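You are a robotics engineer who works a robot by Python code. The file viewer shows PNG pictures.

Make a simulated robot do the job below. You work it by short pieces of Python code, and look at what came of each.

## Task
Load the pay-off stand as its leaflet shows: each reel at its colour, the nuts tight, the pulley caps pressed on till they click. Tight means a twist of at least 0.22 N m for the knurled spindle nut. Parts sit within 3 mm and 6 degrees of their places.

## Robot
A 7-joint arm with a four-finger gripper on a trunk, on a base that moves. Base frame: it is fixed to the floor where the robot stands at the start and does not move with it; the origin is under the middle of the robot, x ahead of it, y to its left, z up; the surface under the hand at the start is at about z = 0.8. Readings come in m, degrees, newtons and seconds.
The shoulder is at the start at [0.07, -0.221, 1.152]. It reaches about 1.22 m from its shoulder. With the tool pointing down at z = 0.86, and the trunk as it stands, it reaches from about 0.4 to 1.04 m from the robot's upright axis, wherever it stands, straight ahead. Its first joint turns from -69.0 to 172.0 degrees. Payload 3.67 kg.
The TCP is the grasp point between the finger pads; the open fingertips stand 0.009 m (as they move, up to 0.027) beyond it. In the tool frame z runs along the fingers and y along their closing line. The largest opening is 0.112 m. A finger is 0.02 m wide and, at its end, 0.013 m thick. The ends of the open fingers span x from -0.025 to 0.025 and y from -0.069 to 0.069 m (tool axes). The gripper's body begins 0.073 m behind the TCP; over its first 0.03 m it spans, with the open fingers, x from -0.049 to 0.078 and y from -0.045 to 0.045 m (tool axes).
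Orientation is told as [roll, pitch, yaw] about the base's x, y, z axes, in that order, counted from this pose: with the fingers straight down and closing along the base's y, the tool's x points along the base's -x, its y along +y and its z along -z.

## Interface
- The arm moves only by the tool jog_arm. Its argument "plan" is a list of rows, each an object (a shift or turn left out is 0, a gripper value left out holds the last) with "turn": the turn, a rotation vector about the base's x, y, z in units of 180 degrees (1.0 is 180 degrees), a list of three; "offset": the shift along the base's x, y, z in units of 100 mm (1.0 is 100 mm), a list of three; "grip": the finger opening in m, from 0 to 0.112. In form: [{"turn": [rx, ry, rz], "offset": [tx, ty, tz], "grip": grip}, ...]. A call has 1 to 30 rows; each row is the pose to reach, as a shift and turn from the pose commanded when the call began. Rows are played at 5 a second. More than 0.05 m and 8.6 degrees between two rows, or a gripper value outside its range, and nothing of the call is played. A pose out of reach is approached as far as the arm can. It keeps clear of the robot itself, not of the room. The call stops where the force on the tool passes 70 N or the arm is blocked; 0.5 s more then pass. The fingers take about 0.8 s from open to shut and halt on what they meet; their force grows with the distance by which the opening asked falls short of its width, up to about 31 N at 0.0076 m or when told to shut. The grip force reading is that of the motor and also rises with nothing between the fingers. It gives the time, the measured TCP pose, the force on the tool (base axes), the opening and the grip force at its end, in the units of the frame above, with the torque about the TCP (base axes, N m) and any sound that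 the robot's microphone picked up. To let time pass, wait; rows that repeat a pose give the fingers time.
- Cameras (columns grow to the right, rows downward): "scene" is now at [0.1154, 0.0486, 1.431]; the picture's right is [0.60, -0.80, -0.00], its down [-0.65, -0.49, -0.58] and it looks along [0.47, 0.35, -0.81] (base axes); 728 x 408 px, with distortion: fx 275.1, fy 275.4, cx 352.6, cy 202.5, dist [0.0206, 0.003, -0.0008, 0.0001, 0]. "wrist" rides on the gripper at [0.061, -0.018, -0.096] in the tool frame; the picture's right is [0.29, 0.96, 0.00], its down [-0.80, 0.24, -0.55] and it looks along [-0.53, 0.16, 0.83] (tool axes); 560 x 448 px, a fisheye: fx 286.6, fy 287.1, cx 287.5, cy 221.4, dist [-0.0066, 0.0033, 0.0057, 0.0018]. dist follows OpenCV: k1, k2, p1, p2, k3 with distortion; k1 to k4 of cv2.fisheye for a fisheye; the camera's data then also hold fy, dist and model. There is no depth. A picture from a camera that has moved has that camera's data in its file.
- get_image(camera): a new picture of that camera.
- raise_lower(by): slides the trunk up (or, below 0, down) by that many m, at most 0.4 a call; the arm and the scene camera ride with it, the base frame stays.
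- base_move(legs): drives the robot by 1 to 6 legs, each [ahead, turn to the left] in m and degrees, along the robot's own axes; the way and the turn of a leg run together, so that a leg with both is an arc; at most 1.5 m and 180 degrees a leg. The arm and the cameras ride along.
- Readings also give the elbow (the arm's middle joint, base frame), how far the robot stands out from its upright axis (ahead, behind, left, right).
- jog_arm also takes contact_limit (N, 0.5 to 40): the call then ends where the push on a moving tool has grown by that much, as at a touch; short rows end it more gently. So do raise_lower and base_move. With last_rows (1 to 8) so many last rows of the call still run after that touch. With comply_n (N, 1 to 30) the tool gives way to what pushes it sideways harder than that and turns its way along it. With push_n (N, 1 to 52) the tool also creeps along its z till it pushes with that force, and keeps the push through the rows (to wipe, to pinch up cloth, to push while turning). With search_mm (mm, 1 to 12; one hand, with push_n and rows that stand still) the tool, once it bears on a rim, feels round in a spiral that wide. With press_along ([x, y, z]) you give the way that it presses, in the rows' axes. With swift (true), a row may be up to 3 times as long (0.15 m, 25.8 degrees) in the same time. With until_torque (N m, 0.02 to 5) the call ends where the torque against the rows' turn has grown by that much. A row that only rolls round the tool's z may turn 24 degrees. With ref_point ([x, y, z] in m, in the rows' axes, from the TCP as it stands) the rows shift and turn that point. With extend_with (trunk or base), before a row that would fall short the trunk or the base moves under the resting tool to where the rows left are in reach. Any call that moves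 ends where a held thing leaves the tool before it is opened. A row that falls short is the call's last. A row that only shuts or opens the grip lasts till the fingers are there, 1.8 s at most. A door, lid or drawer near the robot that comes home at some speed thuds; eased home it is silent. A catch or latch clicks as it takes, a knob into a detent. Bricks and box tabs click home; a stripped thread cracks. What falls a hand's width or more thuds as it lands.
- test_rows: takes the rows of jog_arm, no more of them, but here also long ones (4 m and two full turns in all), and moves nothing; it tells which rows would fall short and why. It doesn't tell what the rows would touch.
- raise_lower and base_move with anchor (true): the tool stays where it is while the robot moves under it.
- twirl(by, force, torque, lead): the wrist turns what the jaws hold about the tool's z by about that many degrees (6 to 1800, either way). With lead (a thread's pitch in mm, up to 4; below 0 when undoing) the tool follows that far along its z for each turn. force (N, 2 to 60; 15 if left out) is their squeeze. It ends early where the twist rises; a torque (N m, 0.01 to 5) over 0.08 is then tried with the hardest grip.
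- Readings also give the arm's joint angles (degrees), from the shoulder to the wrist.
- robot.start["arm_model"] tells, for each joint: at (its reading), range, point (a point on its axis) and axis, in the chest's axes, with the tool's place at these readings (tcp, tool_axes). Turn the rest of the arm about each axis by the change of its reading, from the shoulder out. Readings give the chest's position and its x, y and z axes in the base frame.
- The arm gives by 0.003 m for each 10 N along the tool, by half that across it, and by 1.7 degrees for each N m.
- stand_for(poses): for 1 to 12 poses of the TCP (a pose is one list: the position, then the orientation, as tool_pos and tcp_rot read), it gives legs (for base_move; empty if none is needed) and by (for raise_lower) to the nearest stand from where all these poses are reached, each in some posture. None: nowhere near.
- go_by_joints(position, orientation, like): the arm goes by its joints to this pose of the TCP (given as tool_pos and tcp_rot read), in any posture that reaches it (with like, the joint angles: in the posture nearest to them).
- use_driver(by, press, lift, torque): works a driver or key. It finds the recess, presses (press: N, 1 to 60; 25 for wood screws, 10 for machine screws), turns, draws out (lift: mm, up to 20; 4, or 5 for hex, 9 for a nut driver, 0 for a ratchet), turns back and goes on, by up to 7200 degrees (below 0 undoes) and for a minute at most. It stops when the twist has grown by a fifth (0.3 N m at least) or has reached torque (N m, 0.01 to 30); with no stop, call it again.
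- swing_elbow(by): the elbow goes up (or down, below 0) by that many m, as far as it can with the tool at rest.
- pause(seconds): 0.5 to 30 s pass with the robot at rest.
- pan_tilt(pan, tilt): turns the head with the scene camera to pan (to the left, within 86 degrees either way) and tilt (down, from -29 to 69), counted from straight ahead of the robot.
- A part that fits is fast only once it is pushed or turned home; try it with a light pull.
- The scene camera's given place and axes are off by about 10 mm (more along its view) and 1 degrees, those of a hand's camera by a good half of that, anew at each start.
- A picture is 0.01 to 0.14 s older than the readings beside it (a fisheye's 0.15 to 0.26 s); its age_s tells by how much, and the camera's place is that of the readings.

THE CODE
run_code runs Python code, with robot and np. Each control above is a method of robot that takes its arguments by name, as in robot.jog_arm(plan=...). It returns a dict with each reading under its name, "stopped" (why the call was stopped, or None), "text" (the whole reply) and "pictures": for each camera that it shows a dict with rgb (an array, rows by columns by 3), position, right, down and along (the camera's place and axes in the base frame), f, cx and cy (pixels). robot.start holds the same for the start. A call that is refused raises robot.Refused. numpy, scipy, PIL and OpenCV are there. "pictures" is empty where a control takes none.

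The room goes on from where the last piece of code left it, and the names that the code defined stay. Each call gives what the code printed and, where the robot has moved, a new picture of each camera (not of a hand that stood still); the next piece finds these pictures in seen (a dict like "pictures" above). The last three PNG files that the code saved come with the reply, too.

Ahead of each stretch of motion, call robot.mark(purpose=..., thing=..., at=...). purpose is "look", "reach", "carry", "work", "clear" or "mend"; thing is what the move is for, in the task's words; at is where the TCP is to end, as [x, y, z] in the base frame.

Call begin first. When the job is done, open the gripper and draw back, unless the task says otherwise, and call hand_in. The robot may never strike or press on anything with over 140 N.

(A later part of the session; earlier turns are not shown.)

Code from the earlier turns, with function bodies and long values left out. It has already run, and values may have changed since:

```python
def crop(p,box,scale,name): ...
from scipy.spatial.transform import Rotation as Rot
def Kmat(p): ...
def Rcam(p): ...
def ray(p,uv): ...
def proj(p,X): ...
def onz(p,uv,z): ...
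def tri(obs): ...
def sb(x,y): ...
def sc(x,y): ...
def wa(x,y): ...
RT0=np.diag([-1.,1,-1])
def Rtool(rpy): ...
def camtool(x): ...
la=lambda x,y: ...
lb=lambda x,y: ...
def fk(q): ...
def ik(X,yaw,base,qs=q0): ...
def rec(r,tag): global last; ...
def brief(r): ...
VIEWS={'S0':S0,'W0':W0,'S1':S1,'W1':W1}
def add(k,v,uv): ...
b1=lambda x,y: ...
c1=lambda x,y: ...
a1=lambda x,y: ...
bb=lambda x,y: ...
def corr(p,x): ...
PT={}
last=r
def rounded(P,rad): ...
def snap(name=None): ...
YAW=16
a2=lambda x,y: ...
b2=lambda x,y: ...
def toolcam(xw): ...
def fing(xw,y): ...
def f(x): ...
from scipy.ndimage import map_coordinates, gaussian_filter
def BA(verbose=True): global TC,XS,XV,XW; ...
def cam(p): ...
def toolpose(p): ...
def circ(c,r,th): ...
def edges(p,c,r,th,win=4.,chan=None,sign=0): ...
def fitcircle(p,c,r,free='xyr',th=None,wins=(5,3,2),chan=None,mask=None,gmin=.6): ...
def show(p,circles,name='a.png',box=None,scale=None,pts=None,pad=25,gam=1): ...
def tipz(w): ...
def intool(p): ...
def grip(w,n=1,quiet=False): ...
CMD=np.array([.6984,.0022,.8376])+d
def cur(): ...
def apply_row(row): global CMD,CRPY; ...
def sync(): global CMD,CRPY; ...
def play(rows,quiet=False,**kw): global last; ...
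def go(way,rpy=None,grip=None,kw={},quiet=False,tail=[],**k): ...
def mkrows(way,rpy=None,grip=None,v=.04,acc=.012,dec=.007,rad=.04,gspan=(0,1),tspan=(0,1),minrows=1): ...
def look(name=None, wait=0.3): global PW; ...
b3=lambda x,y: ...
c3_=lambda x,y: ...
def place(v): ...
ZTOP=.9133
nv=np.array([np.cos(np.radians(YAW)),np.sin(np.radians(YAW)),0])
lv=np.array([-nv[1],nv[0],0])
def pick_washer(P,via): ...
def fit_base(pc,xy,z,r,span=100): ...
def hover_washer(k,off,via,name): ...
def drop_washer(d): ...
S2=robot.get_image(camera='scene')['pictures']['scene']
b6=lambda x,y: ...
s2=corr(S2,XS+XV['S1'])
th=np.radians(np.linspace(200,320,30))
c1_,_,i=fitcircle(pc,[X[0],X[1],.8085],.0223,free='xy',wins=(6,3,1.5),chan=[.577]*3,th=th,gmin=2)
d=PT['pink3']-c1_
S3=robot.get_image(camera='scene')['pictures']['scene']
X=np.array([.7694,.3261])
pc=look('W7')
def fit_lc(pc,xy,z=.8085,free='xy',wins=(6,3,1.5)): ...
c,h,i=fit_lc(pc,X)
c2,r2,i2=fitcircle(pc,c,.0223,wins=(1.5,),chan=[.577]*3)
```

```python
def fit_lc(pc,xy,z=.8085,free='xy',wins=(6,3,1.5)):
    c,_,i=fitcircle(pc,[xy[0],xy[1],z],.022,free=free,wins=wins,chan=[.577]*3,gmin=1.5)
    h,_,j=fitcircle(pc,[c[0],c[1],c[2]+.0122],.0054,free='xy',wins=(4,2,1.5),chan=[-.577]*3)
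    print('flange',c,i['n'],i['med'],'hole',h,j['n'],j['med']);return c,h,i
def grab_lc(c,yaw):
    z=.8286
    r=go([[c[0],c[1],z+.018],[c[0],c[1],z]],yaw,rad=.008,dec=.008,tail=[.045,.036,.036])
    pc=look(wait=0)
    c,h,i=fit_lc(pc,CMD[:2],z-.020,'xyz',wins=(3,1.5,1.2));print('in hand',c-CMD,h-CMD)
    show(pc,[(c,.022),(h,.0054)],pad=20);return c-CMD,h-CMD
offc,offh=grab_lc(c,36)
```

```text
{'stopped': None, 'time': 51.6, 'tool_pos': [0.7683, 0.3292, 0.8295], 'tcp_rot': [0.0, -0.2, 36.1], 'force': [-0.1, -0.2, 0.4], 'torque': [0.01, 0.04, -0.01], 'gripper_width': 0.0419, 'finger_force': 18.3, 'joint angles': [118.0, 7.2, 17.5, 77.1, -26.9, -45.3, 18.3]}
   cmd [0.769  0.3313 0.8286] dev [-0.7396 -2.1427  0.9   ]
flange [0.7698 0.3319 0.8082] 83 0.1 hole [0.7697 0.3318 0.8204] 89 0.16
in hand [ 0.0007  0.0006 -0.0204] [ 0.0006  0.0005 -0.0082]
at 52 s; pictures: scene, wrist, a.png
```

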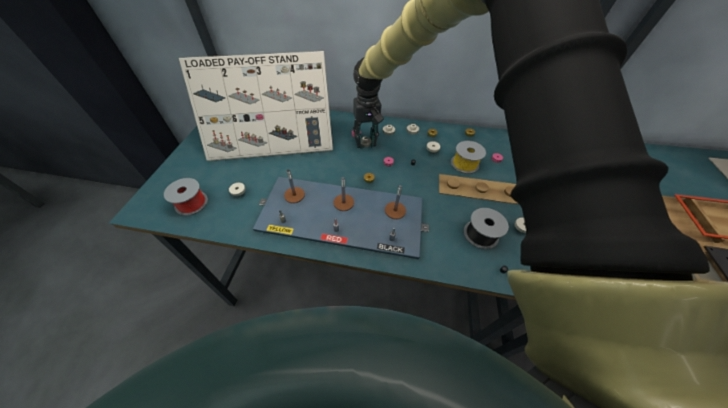

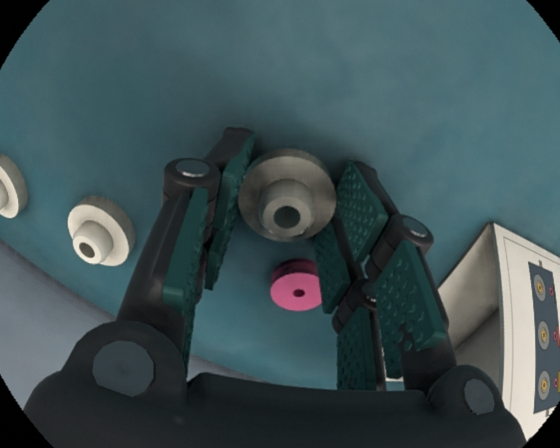

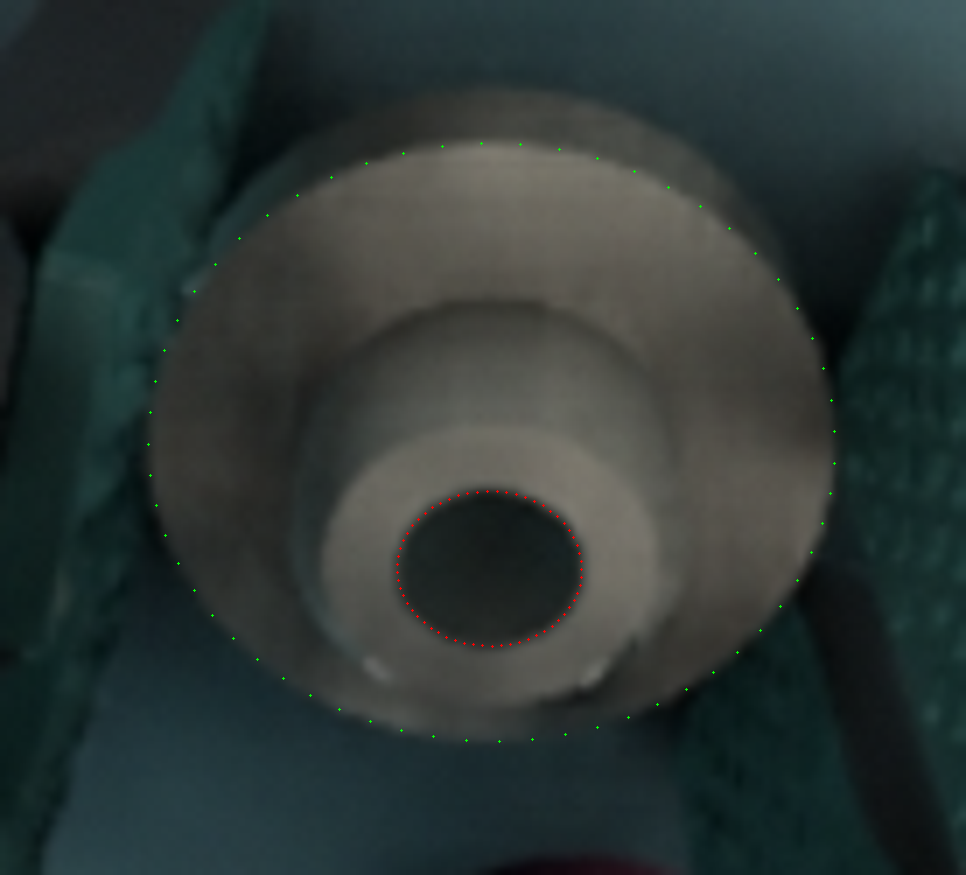

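```python
SPC={'K':np.array([.5261,.1265]),'R':np.array([.4860,.2711]),'Y':np.array([.4472,.4150])}   # spindle axes in the commanded frame
def rotz(v,deg):
    return Rot.from_euler('z',deg,degrees=True).apply(v)
def silhouette(pc,xy,r,z0,z1,n=14,wins=(4,2)):
    # sideways place of an upright cylinder from its two outline edges
    img=np.asarray(pc['rgb']).astype(float);xy=np.array(xy,float);o=pc['position']
    for win in wins:
        u=xy-o[:2];D=np.linalg.norm(u);u/=D;l=np.array([-u[1],u[0]]);sa=r/D;out=[]
        for s in(-1,1):
            t2=xy-u*r*sa+s*l*r*np.sqrt(1-sa*sa);zs=np.linspace(z0,z1,n)
            U=proj(pc,np.c_[np.tile(t2,(n,1)),zs]);T=proj(pc,np.c_[np.tile(t2,(n,1)),zs+.001])-U
            N=np.c_[T[:,1],-T[:,0]];N/=np.linalg.norm(N,axis=1)[:,None]
            t=np.arange(-win,win+.01,.25);S=U[:,None]+N[:,None]*t[None,:,None]
            V=np.stack([map_coordinates(img[...,k],[S[...,1],S[...,0]],order=3,mode='nearest') for k in range(3)],-1)
            G=np.linalg.norm(gaussian_filter(V,(0,2,0),order=(0,1,0)),axis=2);i=np.clip(G.argmax(1),1,len(t)-2);a=np.arange(n)
            g0,g1,g2=G[a,i-1],G[a,i],G[a,i+1];dd=np.clip(.5*(g0-g2)/np.minimum(g0-2*g1+g2,-1e-9),-1,1)
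            d=ray(pc,U+N*(t[i]+dd*.25)[:,None]);ang=np.arctan2(d[:,:2]@l,d[:,:2]@u);out.append(ang)
        lat=D*(np.median(out[0])+np.median(out[1]))/2;rad=D*np.sin((np.median(out[1])-np.median(out[0]))/2)
        xy=xy+l*lat
    return xy,rad,D*np.array([np.std(out[0]),np.std(out[1])])
def ul(pc,xy):
    u=np.array(xy[:2])-pc['position'][:2];u/=np.linalg.norm(u);return u,np.array([-u[1],u[0]])
def hover_lc(k,offh,via,name,zh=.950):
    robot.mark(purpose='carry',thing='lower cone',at=[*SPC[k],.8445])
    xy=SPC[k]-offh[:2]
    r=go(via+[[*xy,zh+.02],[*xy,zh]],YAW,rad=.05)
    pc=look(name,wait=0);print(pc['dev'],pc['rpy'])
    c,h,i=fit_lc(pc,CMD[:2]+offh[:2],CMD[2]+offc[2],'xyz',wins=(3,1.5,1.2));print('in hand',c-CMD,h-CMD)
    s,rad,sd=silhouette(pc,SPC[k],.005,.825,.865);u,l=ul(pc,s)
    cb,i=fit_base(pc,s,.8127,.0052)
    print('sil r',rad,sd,'lateral(spindle-cone) mm',(s-c[:2])@l*1000,'foot range/lat',(cb-c)[:2]@u*1000,(cb-c)[:2]@l*1000,i['n'],'prior range/lat',(SPC[k]-c[:2])@u*1000,(SPC[k]-c[:2])@l*1000)
    show(pc,[(c,.022),(cb,.0052),([*s,.86],.005)],box=(240,90,340,230))
    return pc,c,s,cb,u,l
offh=rotz(offh,-20);offc=rotz(offc,-20)
pc,c,s,cb,u,l=hover_lc('Y',offh,[CMD+[0,0,.08],[.62,.37,.972]],'W8')
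```

```text
{'stopped': None, 'time': 55.0, 'tool_pos': [0.4461, 0.4143, 0.9502], 'tcp_rot': [-0.2, -0.3, 16.1], 'force': [0.6, 1.0, -0.5], 'torque': [0.01, -0.02, -0.01], 'gripper_width': 0.0419, 'finger_force': 17.7, 'joint angles': [142.4, -12.2, 26.1, 104.7, -12.1, -37.1, 54.2]}
   cmd [0.4465 0.4148 0.95  ] dev [-0.353  -0.4582  0.2   ]
[-0.0004 -0.0003 -0.0004] [-0.1819 -0.3342 16.2661]
flange [0.4475 0.415  0.9296] 42 0.12 hole [0.4473 0.415  0.9418] 90 0.16
in hand [ 0.001   0.0003 -0.0204] [ 0.0008  0.0002 -0.0082]
sil r 0.004791562590425288 [0.0002 0.0004] lateral(spindle-cone) mm 0.263546635199772 foot range/lat -0.496707973627068 0.7000595978987278 22 prior range/lat -0.22703412228764125 0.11013942111440793
at 55 s; pictures: scene, wrist, a.png
```

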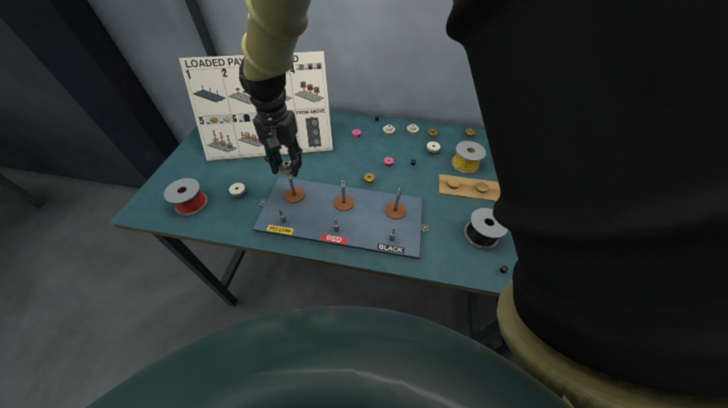

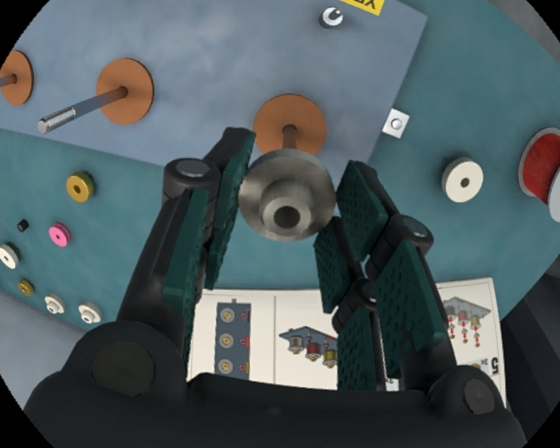

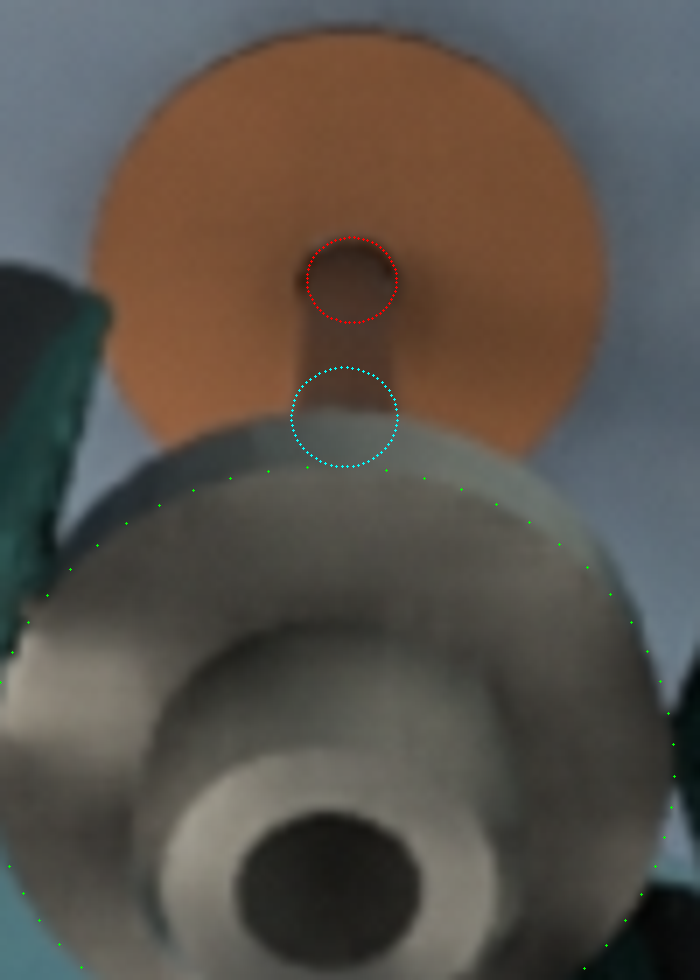

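```python
xy=CMD[:2]+u*(-.0003)+l*.0003
r=go([[*xy,.946],[*xy,.843]],v=.01,acc=.005,dec=.01,rad=.003,kw=dict(contact_limit=7))
print(r['text'][:200])
pc=look(wait=0)
c,h,i=fit_lc(pc,CMD[:2]+offh[:2],CMD[2]+offc[2],'xyz',wins=(3,1.5,1.2));print('in hand',c-CMD)
show(pc,[(c,.022)],box=(200,100,400,400))
```

```text
{'stopped': "stopped in row 5: the force on the tool changed by as much as was asked; the commanded pose now lies on the row's line, as far along as the tool got", 'time': 57.2, 'tool_pos': [0.4463, 0.4154, 0.918], 'tcp_rot': [-0.2, -0.3, 16.2], 'force': [-0.6, -0.5, 2.5], 'torque': [0.02, -0.03, 0.0], 'gripper_width': 0.0419, 'finger_force': 18.8, 'joint angles': [139.8, -13.4, 25.0, 104.6, -12.1, -34.4, 54.1]}
   cmd [0.4463 0.4154 0.918 ] dev [0. 0. 0.]
time: 57.2
tool_pos: [0.4463, 0.4154, 0.918]
tcp_rot: [-0.2, -0.3, 16.2]
force: [-0.6, -0.5, 2.5]
torque: [0.02, -0.03, 0.0]
gripper_width: 0.0419
finger_force: 18.8
joint angles: [139.8, -13.4, 25.0,
flange [0.4472 0.4156 0.8977] 38 0.1 hole [0.4471 0.4154 0.9099] 49 0.22
in hand [ 0.0009  0.0002 -0.0203]
at 57 s; pictures: scene, wrist, a.png
```

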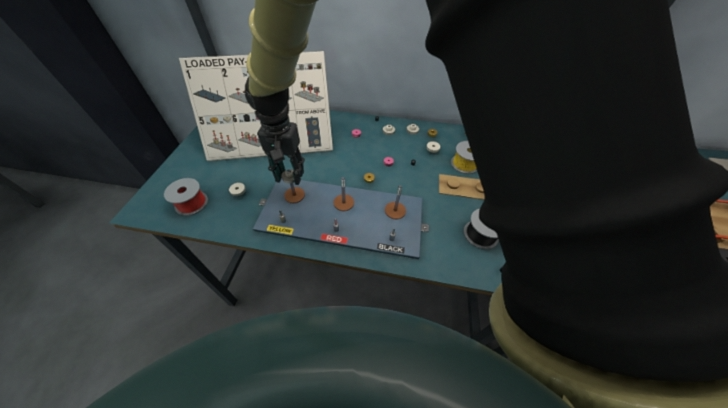

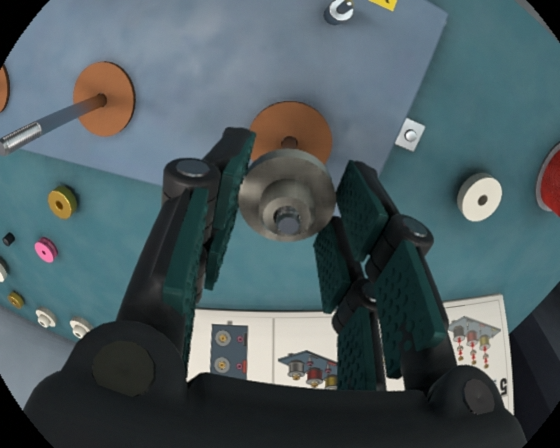

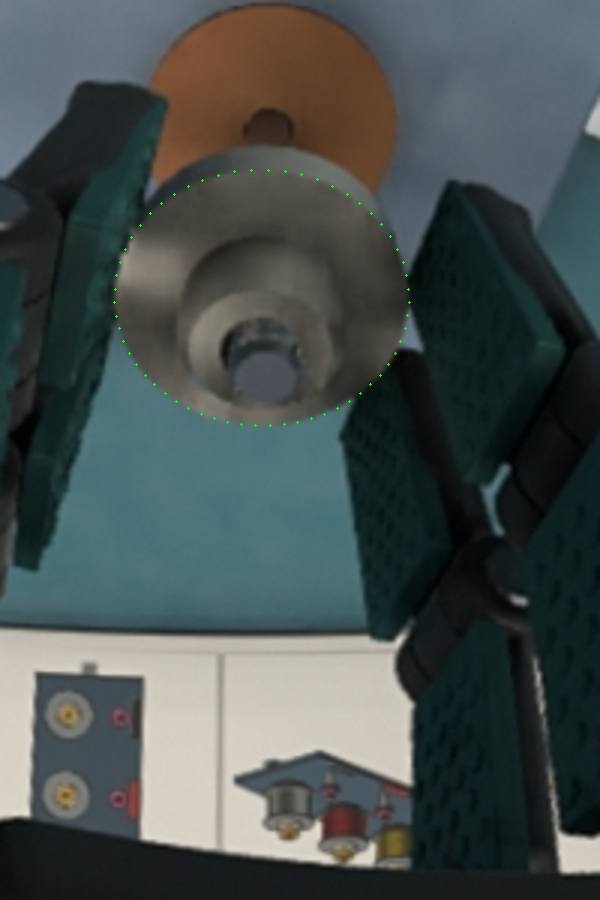

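```python
CMD[:2]=xy;CRPY=np.array([-.1,-.1,16.05])
pc=look('W9',wait=0)
def fit_top(pc,xy,z=ZTOP,r=.0041,free='xy'):
    return fitcircle(pc,[xy[0],xy[1],z],r,free=free,wins=(3,1.5,1.2),chan=[.2,.4,.9],gmin=.8)
h=CMD+[.0008,.0002,-.0082]
t,rt,i=fit_top(pc,h,free='xyr');print(t,rt,i['n'],i['med'],(t-h)[:2]@u*1000,(t-h)[:2]@l*1000)
hh,rb,i=fitcircle(pc,h,.0098,wins=(2.5,1.5));print(hh-CMD,rb,i['n'],i['med'])
show(pc,[(h,.0054),(t,rt),(hh,rb)],pad=5,gam=.7)
```

```text
[0.4479 0.4165 0.9133] 0.0040437352784519305 76 0.12 1.6400437754525201 0.6793113173848577
[ 0.0008  0.0002 -0.0082] 0.009800458305901347 78 0.19
at 57 s; pictures: a.png
```

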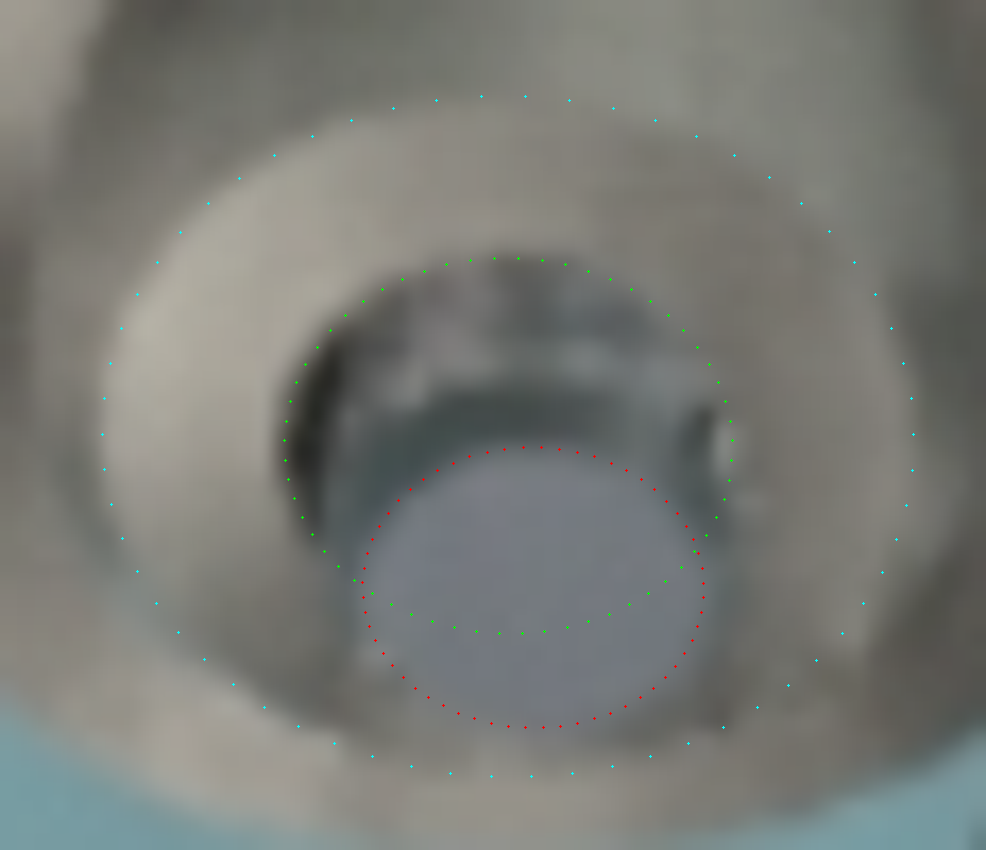

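```python
def play(rows,quiet=False,**kw):
    global last,CMD
    c0=CMD.copy()
    r=robot.jog_arm(plan=rows,**kw);last=r
    if 'push_n' in kw or 'comply_n' in kw: sync()
    elif r['stopped']:
        import re
        m=re.search(r'row (\d+)',r['stopped']);k=int(m.group(1))-1 if m else None
        if k is not None and "row's line" in r['stopped']:
            a=c0+(np.array(rows[k-1].get('offset',[0,0,0]))/10 if k>0 else 0);b=c0+np.array(rows[k].get('offset',[0,0,0]))/10
            apply_row(rows[k]);d=b-a;L=np.linalg.norm(d)
            if L>1e-6: CMD=a+d/L*((np.array(r['tool_pos'])-a)@d/L)
        else: sync()
    else: apply_row(rows[-1])
    if not quiet: brief(r);print('   cmd',CMD,'dev',(np.array(r['tool_pos'])-CMD)*1000)
    return r
xy=CMD[:2]+u*.0005+l*.0006
r=play([{'offset':[*((xy-CMD[:2])*10),0.004]},{'offset':[*((xy-CMD[:2])*10),-.08]},{'offset':[*((xy-CMD[:2])*10),-.4]},{'offset':[*((xy-CMD[:2])*10),(.8445-CMD[2])*10]}],contact_limit=8)
pc=look('W10',wait=0)
show(pc,[(CMD+[.0009,.0002,-.0203],.022)],box=(200,100,400,400))
```

```text
{'stopped': None, 'time': 60.8, 'tool_pos': [0.4461, 0.4153, 0.8445], 'tcp_rot': [-0.3, -0.4, 16.1], 'force': [2.4, -1.9, -0.1], 'torque': [-0.01, -0.02, 0.02], 'gripper_width': 0.0419, 'finger_force': 18.3, 'joint angles': [133.9, -16.5, 22.4, 103.7, -12.1, -28.6, 54.4]}
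   cmd [0.4462 0.4156 0.8445] dev [-0.0568 -0.3313  0.    ]
at 61 s; pictures: scene, wrist, a.png
```

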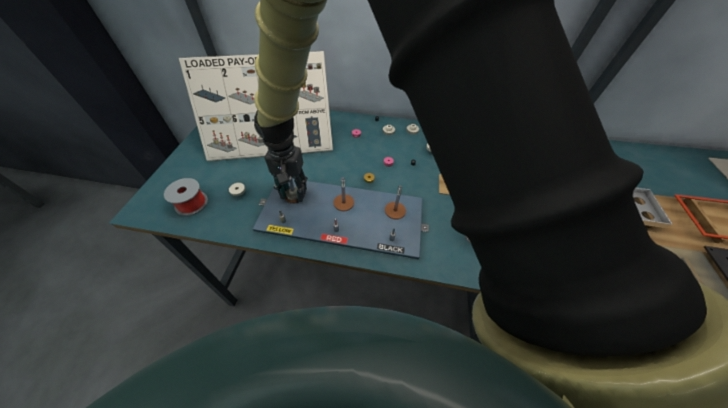

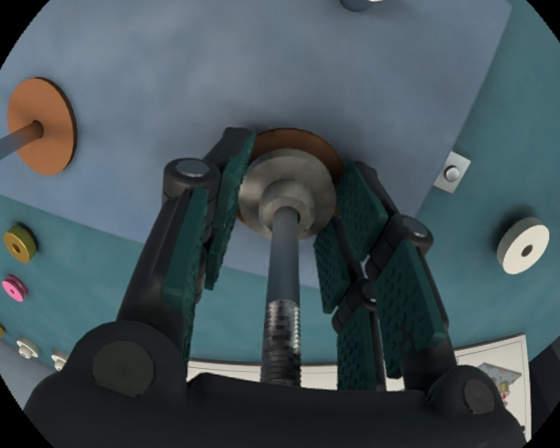

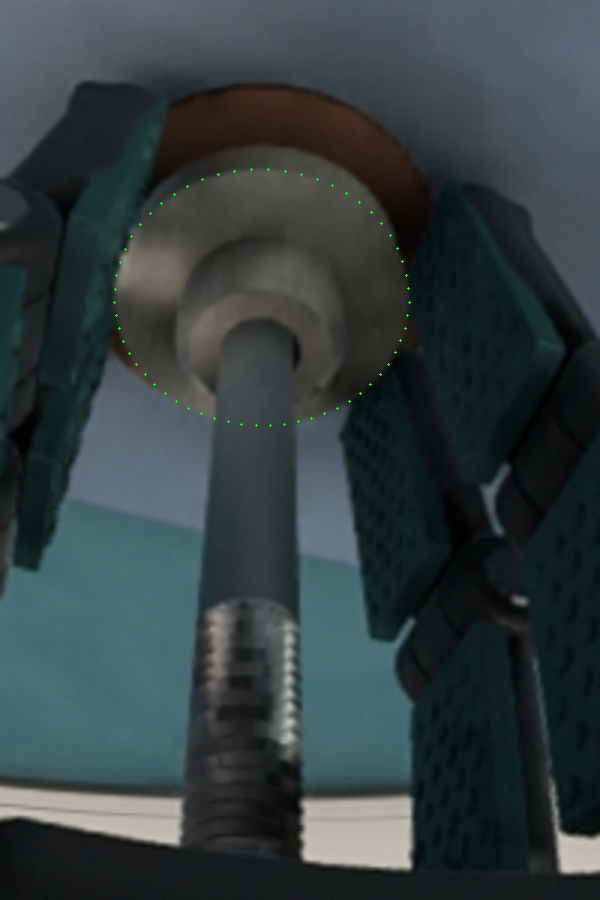

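```python
def release(w,thing,up=.0):
    robot.mark(purpose='clear',thing=thing,at=(CMD+[0,0,.05]).tolist())
    return play([{'grip':w}],quiet=True)
def pick_lc(P,via,name,yaw=YAW):
    robot.mark(purpose='reach',thing='lower cone',at=[P[0],P[1],.8286])
    r=go(via+[[P[0],P[1],.895],[P[0],P[1],.866]],yaw,rad=.04)
    pc=look(name,wait=0)
    c,h,i=fit_lc(pc,P);show(pc,[(c,.022),(h,.0054)],pad=40,name='b.png')
    assert i['n']>60 and np.linalg.norm((c-P)[:2])<.005 and np.linalg.norm((c-h)[:2])<.0015
    return grab_lc(c,yaw)
release(.055,'lower cone')
offc,offh=pick_lc(PT['lc2'],[CMD+[0,0,.05],CMD+nv*.06+[0,0,.11]],'W11')
```

```text
{'stopped': None, 'time': 66.4, 'tool_pos': [0.8692, 0.2787, 0.8646], 'tcp_rot': [-0.2, -0.1, 16.0], 'force': [0.6, 0.4, -0.1], 'torque': [0.01, 0.03, -0.01], 'gripper_width': 0.0554, 'finger_force': 0.1, 'joint angles': [116.4, 9.9, 12.4, 65.8, -19.9, -52.9, 25.6]}
   cmd [0.8698 0.2798 0.866 ] dev [-0.5534 -1.1034 -1.4   ]
flange [0.8711 0.2817 0.8085] 83 0.36 hole [0.871  0.2817 0.8207] 90 0.17
{'stopped': None, 'time': 69.1, 'tool_pos': [0.8706, 0.2804, 0.828], 'tcp_rot': [-0.1, 0.1, 16.2], 'force': [-0.4, 0.3, -0.9], 'torque': [-0.05, -0.03, 0.0], 'gripper_width': 0.0411, 'finger_force': 18.3, 'joint angles': [113.1, 10.2, 13.3, 64.2, -21.1, -51.5, 26.1]}
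   cmd [0.8711 0.2817 0.8286] dev [-0.5016 -1.2944 -0.6   ]
flange [0.8702 0.2813 0.8104] 84 0.09 hole [0.8701 0.2813 0.8226] 81 0.19
in hand [-0.0009 -0.0004 -0.0182] [-0.001  -0.0004 -0.006 ]
at 69 s; pictures: scene, wrist, b.png, a.png
```

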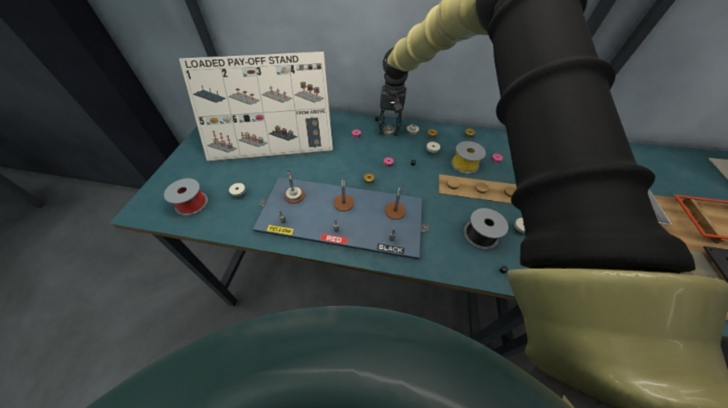

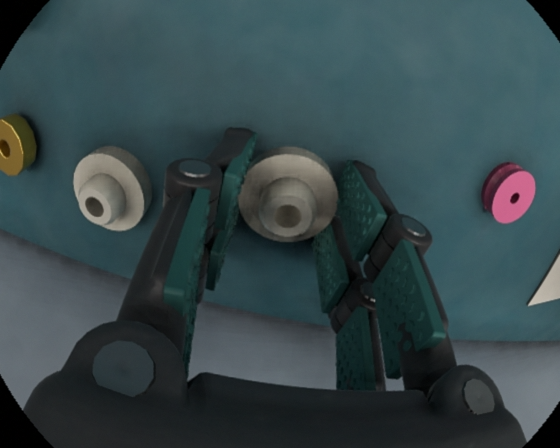

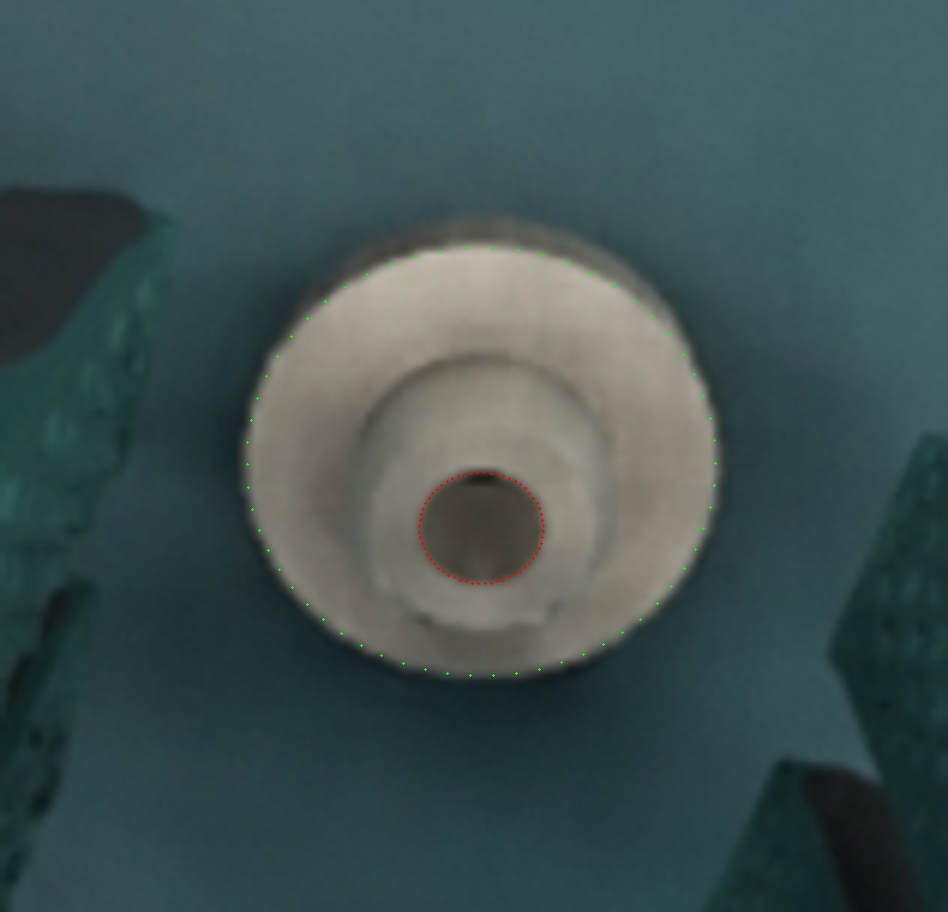

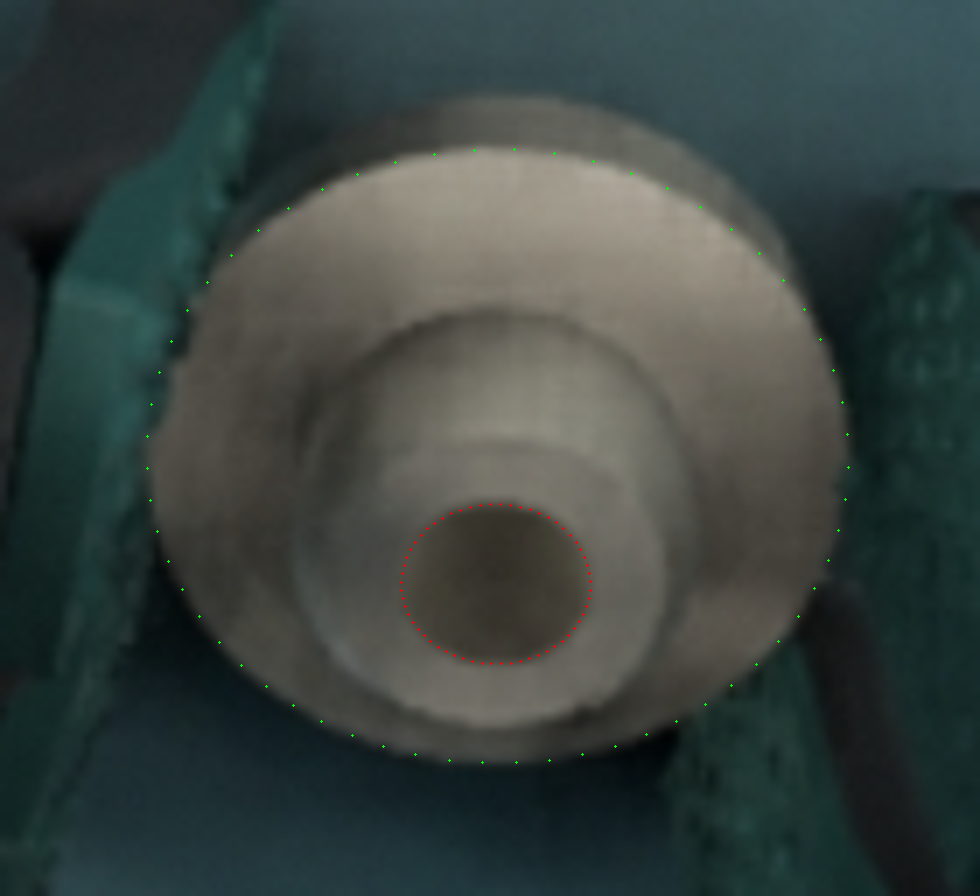

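```python
CMD[2]-=.001
def thread_lc(k,via,name):
    global pc,u,l
    pc,c,s,cb,u,l=hover_lc(k,offh,via,name,zh=.9213+.009-offc[2])
    lat=(s-c[:2])@l+.0003;rg=.5*((cb-c)[:2]@u+(SPC[k]-c[:2])@u)+.0003
    lat=np.clip(lat,-.002,.002);rg=np.clip(rg,-.0015,.0015);print('corr',rg,lat)
    xy=CMD[:2]+u*rg+l*lat
    r=go([[*xy,CMD[2]-.004],[*xy,ZTOP+.0005-offh[2]]],v=.01,acc=.005,dec=.01,rad=.003,kw=dict(contact_limit=7))
    pc=look(name+'b',wait=0)
    h=CMD+offh
    hh,rb,i=fitcircle(pc,h,.0098,free='xy',wins=(2.5,1.5));print(hh-CMD,rb,i['n'],i['med'])
    t,rt,i=fit_top(pc,h,free='xy');print('top',t,i['n'],i['med'],'range/lat',(t-hh)[:2]@u*1000,(t-hh)[:2]@l*1000)
    show(pc,[(hh,.0054),(t,rt),(hh,rb)],pad=5,gam=.7,name='b.png')
    return t-hh
d=thread_lc('R',[CMD+[0,0,.08],[.66,.27,.972]],'W12')
```

```text
{'stopped': None, 'time': 72.8, 'tool_pos': [0.4871, 0.271, 0.9484], 'tcp_rot': [-0.1, 0.0, 16.2], 'force': [0.3, -0.4, -0.6], 'torque': [0.03, -0.02, 0.0], 'gripper_width': 0.0411, 'finger_force': 17.6, 'joint angles': [146.8, -2.9, 18.5, 118.3, -15.6, -30.3, 47.3]}
   cmd [0.487  0.2715 0.9485] dev [ 0.0903 -0.5279 -0.071 ]
[ 0.0011  0.0011 -0.002 ] [-0.087   0.032  16.1939]
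flange [0.4863 0.2712 0.9301] 44 0.16 hole [0.4861 0.2711 0.9423] 90 0.18
in hand [-0.0007 -0.0003 -0.0183] [-0.0009 -0.0004 -0.0061]
sil r 0.004950734844013864 [0.0002 0.0004] lateral(spindle-cone) mm -0.3573228519275957 foot range/lat -0.35350990316990594 -0.33342903401317475 25 prior range/lat -0.3164469563971842 0.06255384284357345
corr -3.4978429783545087e-05 -5.732285192759575e-05
{'stopped': None, 'time': 74.4, 'tool_pos': [0.4871, 0.2703, 0.9199], 'tcp_rot': [-0.2, 0.0, 16.2], 'force': [-0.7, -1.1, -0.3], 'torque': [-0.01, 0.0, 0.01], 'gripper_width': 0.0411, 'finger_force': 18.1, 'joint angles': [144.3, -4.0, 17.6, 118.3, -15.8, -27.4, 47.4]}
   cmd [0.487  0.2715 0.9198] dev [ 0.0905 -1.1608  0.129 ]
[-0.0009 -0.0004 -0.006 ] 0.0098 75 0.18
top [0.4857 0.2716 0.9133] 90 0.13 range/lat -0.04032897254413745 0.6296933483487446
at 74 s; pictures: scene, wrist, a.png, b.png
```

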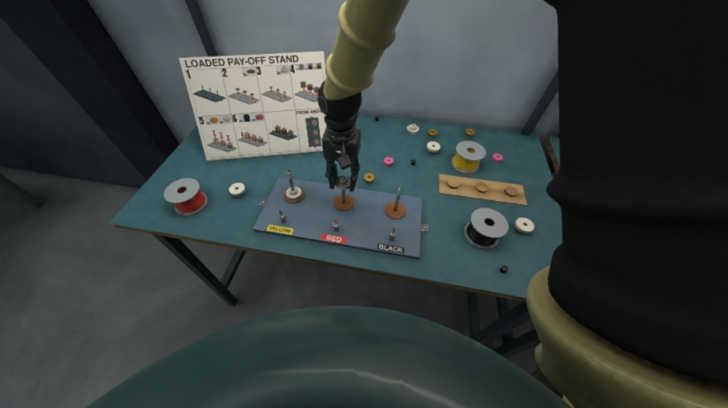

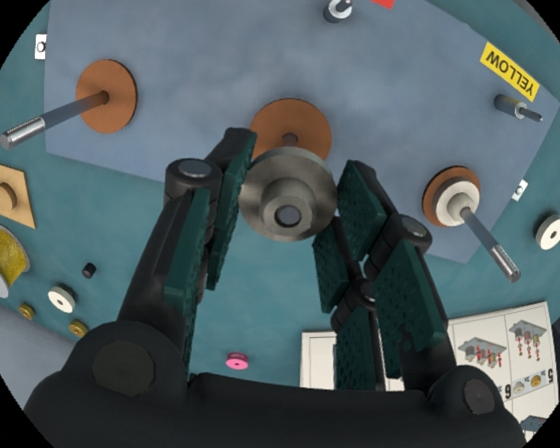

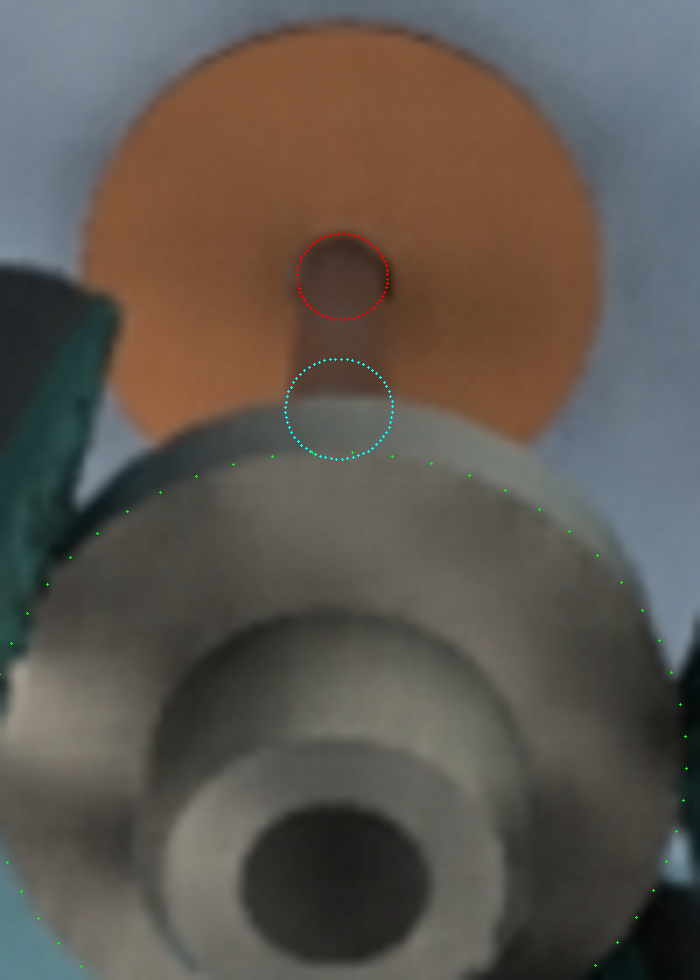

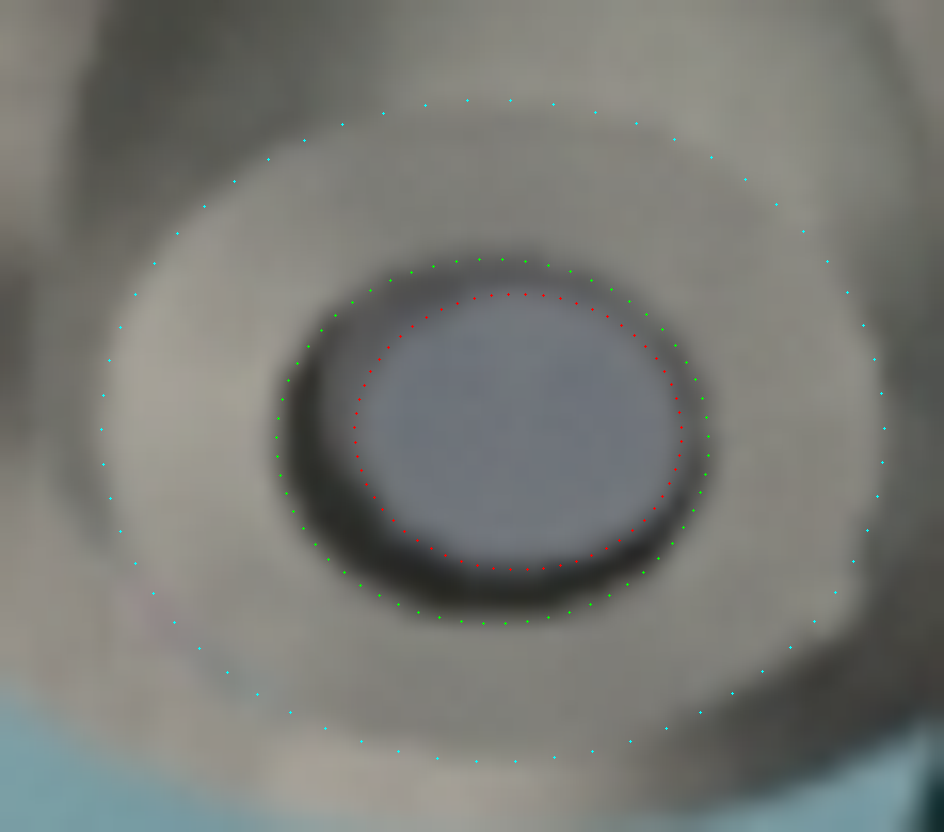

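```python
def down_lc(d,zend=.8440):
    xy=CMD[:2]+d
    o=((xy-CMD[:2])*10).tolist()
    r=play([{'offset':o+[-.01]},{'offset':o+[-.10]}],contact_limit=7)
    if r['stopped']: return False
    r=go([[*xy,zend]],v=.016,acc=.008,dec=.008,tail=[.055,.055]);return True
print(down_lc(l*.0005))
pc=look('W13',wait=0)
for v,k in (('W10','Y'),('W13','R')):
    q=cam(VIEWS[v]);pos,_=toolpose(VIEWS[v])
    a,ra,_=silhouette(q,pos[:2],.005,.840,.860,wins=(6,3));b,rb,_=silhouette(q,pos[:2],.005,.868,.886,wins=(9,4));c_,rc,_=silhouette(q,pos[:2],.005,.895,.908,wins=(9,4))
    uu,ll=ul(q,a);print(v,[(np.round((x-pos[:2])@ll*1000,2),np.round(r_*1000,2)) for x,r_ in((a,ra),(b,rb),(c_,rc))])
```

```text
{'stopped': "stopped in row 2: the force on the tool changed by as much as was asked; the commanded pose now lies on the row's line, as far along as the tool got", 'time': 75.7, 'tool_pos': [0.4862, 0.2717, 0.9154], 'tcp_rot': [-0.1, 0.0, 16.2], 'force': [-0.3, -0.1, 2.0], 'torque': [-0.01, -0.02, -0.01], 'gripper_width': 0.0411, 'finger_force': 17.9, 'joint angles': [143.8, -4.4, 17.6, 118.3, -15.7, -26.8, 47.4]}
   cmd [0.4868 0.2719 0.9154] dev [-0.5502 -0.1882  0.    ]
False
W10 [(np.float64(-0.68), np.float64(4.91)), (np.float64(-0.7), np.float64(4.82)), (np.float64(-0.72), np.float64(4.71))]
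W13 [(np.float64(-0.54), np.float64(5.42)), (np.float64(1.95), np.float64(5.14)), (np.float64(-0.39), np.float64(4.72))]
at 76 s; pictures: scene, wrist
```

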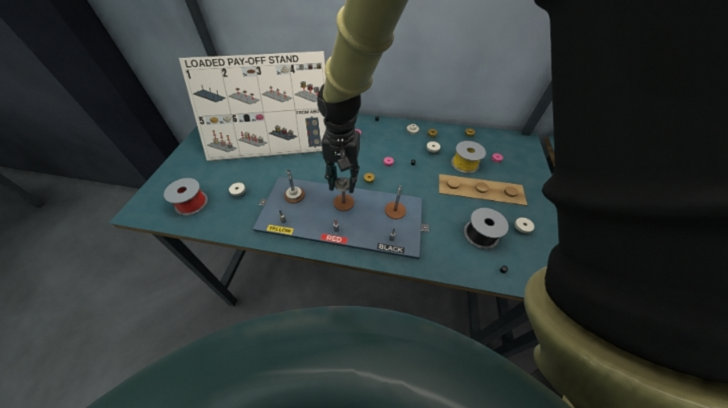

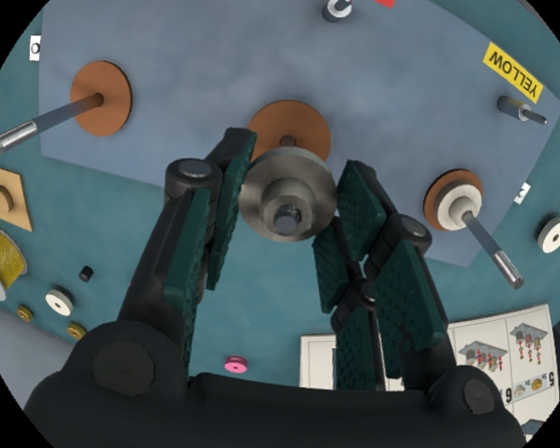

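```python
def peek(pc):
    h=CMD+offh
    hh,rb,i=fitcircle(pc,h,.0098,free='xy',wins=(2.5,1.5));print(hh-CMD,rb,i['n'],i['med'])
    t,rt,i=fit_top(pc,h,free='xy');print('top',t,i['n'],i['med'],'range/lat',(t-hh)[:2]@u*1000,(t-hh)[:2]@l*1000)
    show(pc,[(hh,.0054),(t,rt),(hh,rb)],pad=5,gam=.7,name='b.png');return t-hh
d=peek(pc)
for v in ('W9','W12b','W13'):
    q=cam(VIEWS[v]);pos,R=toolpose(VIEWS[v]);k='Y' if v=='W9' else 'R'
    X=PT['shR']+(PT['pinY_top']-PT['pinR_top'] if k=='Y' else 0)
    cs,rs,i=fitcircle(q,X,.008,wins=(3,1.5),chan=[.577]*3,gmin=3);print(v,'shoulder rel. tool',cs-pos,rs,i['n'],Rot.from_matrix(R@RT0.T).as_euler('xyz',degrees=True))
```

```text
[-0.001  -0.0004 -0.006 ] 0.0098 78 0.2
top [0.4873 0.2715 0.9133] 83 0.13 range/lat 1.256527609934847 -0.8186567447775219
W9 shoulder rel. tool [-0.0906 -0.0243 -0.0772] 0.006538831450288612 69 [-0.1853 -0.3394 16.2279]
W12b shoulder rel. tool [-0.0933 -0.0255 -0.0821] 0.00692361187200512 58 [-0.07    0.0896 16.22  ]
W13 shoulder rel. tool [-0.0922 -0.0265 -0.0757] 0.0068635411303676576 56 [-0.1239  0.0727 16.1824]
at 76 s; pictures: b.png
```

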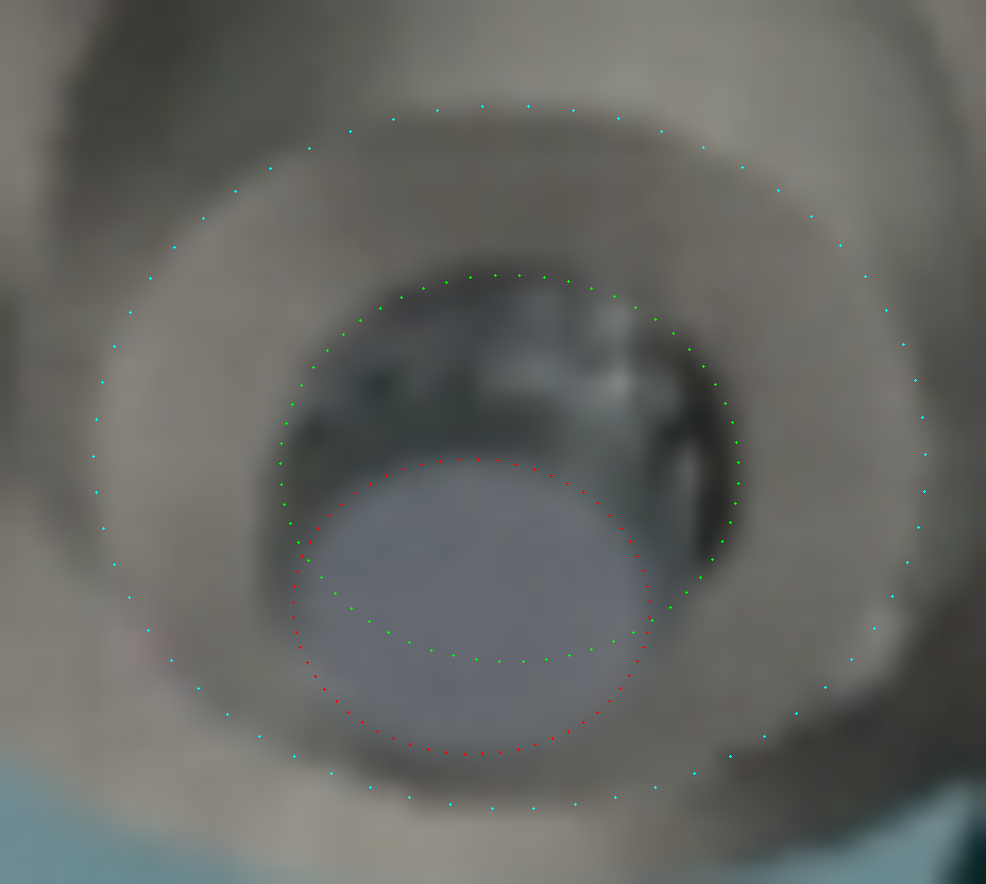

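```python
o=lambda lat,rg,z:{'offset':[*((l*lat+u*rg)*10),z*10]}
r=play([o(-.0003,0,-.0004),o(-.0005,.0001,-.0008),o(-.0006,.0002,-.002),o(-.0006,.0002,-.008)],contact_limit=8)
if not r['stopped']:
    r=go([[*CMD[:2],.8440]],v=.016,acc=.008,dec=.008,tail=[.055,.055])
pc=look('W14',wait=0)
if r['stopped']: peek(pc)
```

```text
{'stopped': None, 'time': 77.0, 'tool_pos': [0.4864, 0.2717, 0.9082], 'tcp_rot': [-0.1, 0.0, 16.2], 'force': [1.3, 0.7, 0.1], 'torque': [0.03, -0.04, -0.01], 'gripper_width': 0.0411, 'finger_force': 17.7, 'joint angles': [143.1, -4.6, 17.3, 118.3, -15.7, -26.1, 47.5]}
   cmd [0.4872 0.2715 0.9074] dev [-0.8324  0.221   0.8   ]
{'stopped': None, 'time': 78.9, 'tool_pos': [0.4873, 0.2705, 0.843], 'tcp_rot': [-0.1, 0.1, 16.2], 'force': [0.1, 0.0, 1.0], 'torque': [0.01, 0.0, -0.01], 'gripper_width': 0.0549, 'finger_force': 0.0, 'joint angles': [136.8, -7.1, 15.3, 117.5, -15.8, -20.0, 47.5]}
   cmd [0.4872 0.2715 0.844 ] dev [ 0.0676 -0.979  -1.    ]
at 79 s; pictures: scene, wrist
```

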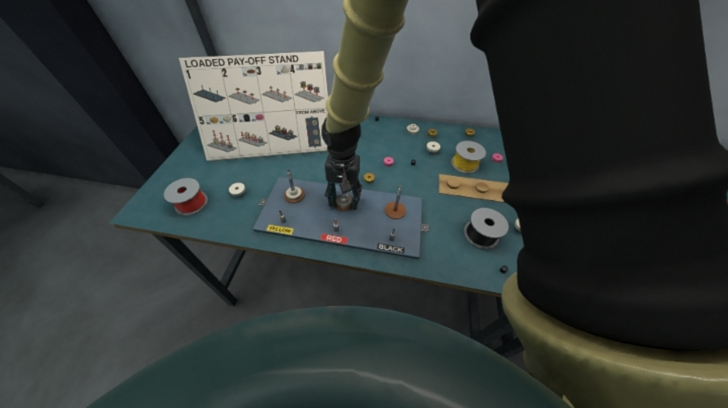

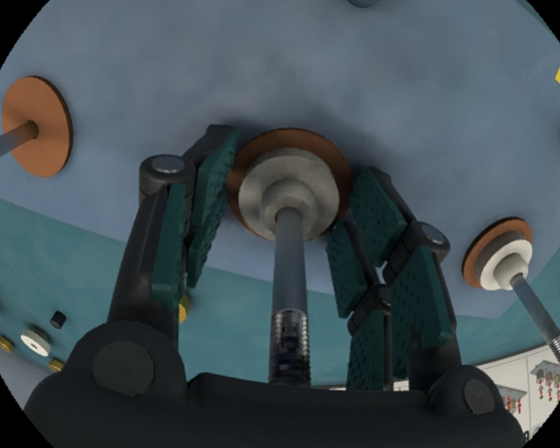

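```python
def grab_lc(c,yaw):
    z=.5*(c[2]+.8085)+.0205
    r=go([[c[0],c[1],z+.018],[c[0],c[1],z]],yaw,rad=.008,dec=.008,tail=[.045,.036,.036])
    pc=look(wait=0)
    c,h,i=fit_lc(pc,CMD[:2],z-.020,'xyz',wins=(3,1.5,1.2));print('in hand',c-CMD,h-CMD)
    show(pc,[(c,.022),(h,.0054)],pad=20);return c-CMD,h-CMD
def pick_lc(P,via,name,yaw=YAW):
    robot.mark(purpose='reach',thing='lower cone',at=[P[0],P[1],.829])
    r=go(via+[[P[0],P[1],.895],[P[0],P[1],.866]],yaw,rad=.04)
    pc=look(name,wait=0)
    c,h,i=fit_lc(pc,P,free='xyz');show(pc,[(c,.022),(h,.0054)],pad=40,name='b.png')
    assert i['n']>60 and np.linalg.norm((c-P)[:2])<.005 and np.linalg.norm((c-h)[:2])<.0015 and abs(c[2]-.8085)<.003
    return grab_lc(c,yaw)
robot.mark(purpose='clear',thing='lower cone',at=(CMD+[0,0,.05]).tolist())
offc,offh=pick_lc(PT['lc3'],[CMD+[0,0,.05],CMD+nv*.06+[0,0,.11]],'W15')
```

```text
{'stopped': None, 'time': 83.0, 'tool_pos': [0.9119, 0.2032, 0.8653], 'tcp_rot': [-0.1, 0.1, 16.2], 'force': [0.0, -0.3, -0.3], 'torque': [0.01, -0.03, -0.01], 'gripper_width': 0.0549, 'finger_force': 0.1, 'joint angles': [116.7, 15.4, 10.5, 65.1, -20.5, -53.7, 20.0]}
   cmd [0.9138 0.2027 0.866 ] dev [-1.8709  0.4553 -0.7   ]
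flange [0.9146 0.2032 0.8099] 90 0.12 hole [0.9143 0.2032 0.8221] 90 0.1
{'stopped': None, 'time': 85.3, 'tool_pos': [0.913, 0.2035, 0.8288], 'tcp_rot': [0.0, -0.3, 16.0], 'force': [-0.4, 0.0, 1.7], 'torque': [-0.03, -0.01, -0.04], 'gripper_width': 0.0424, 'finger_force': 18.4, 'joint angles': [113.8, 15.7, 11.3, 64.2, -21.5, -51.3, 20.5]}
   cmd [0.9146 0.2032 0.8297] dev [-1.566   0.2898 -0.9046]
flange [0.9134 0.2023 0.81  ] 86 0.09 hole [0.9132 0.2023 0.8222] 83 0.17
in hand [-0.0012 -0.0009 -0.0197] [-0.0014 -0.0009 -0.0075]
at 85 s; pictures: scene, wrist, b.png, a.png
```

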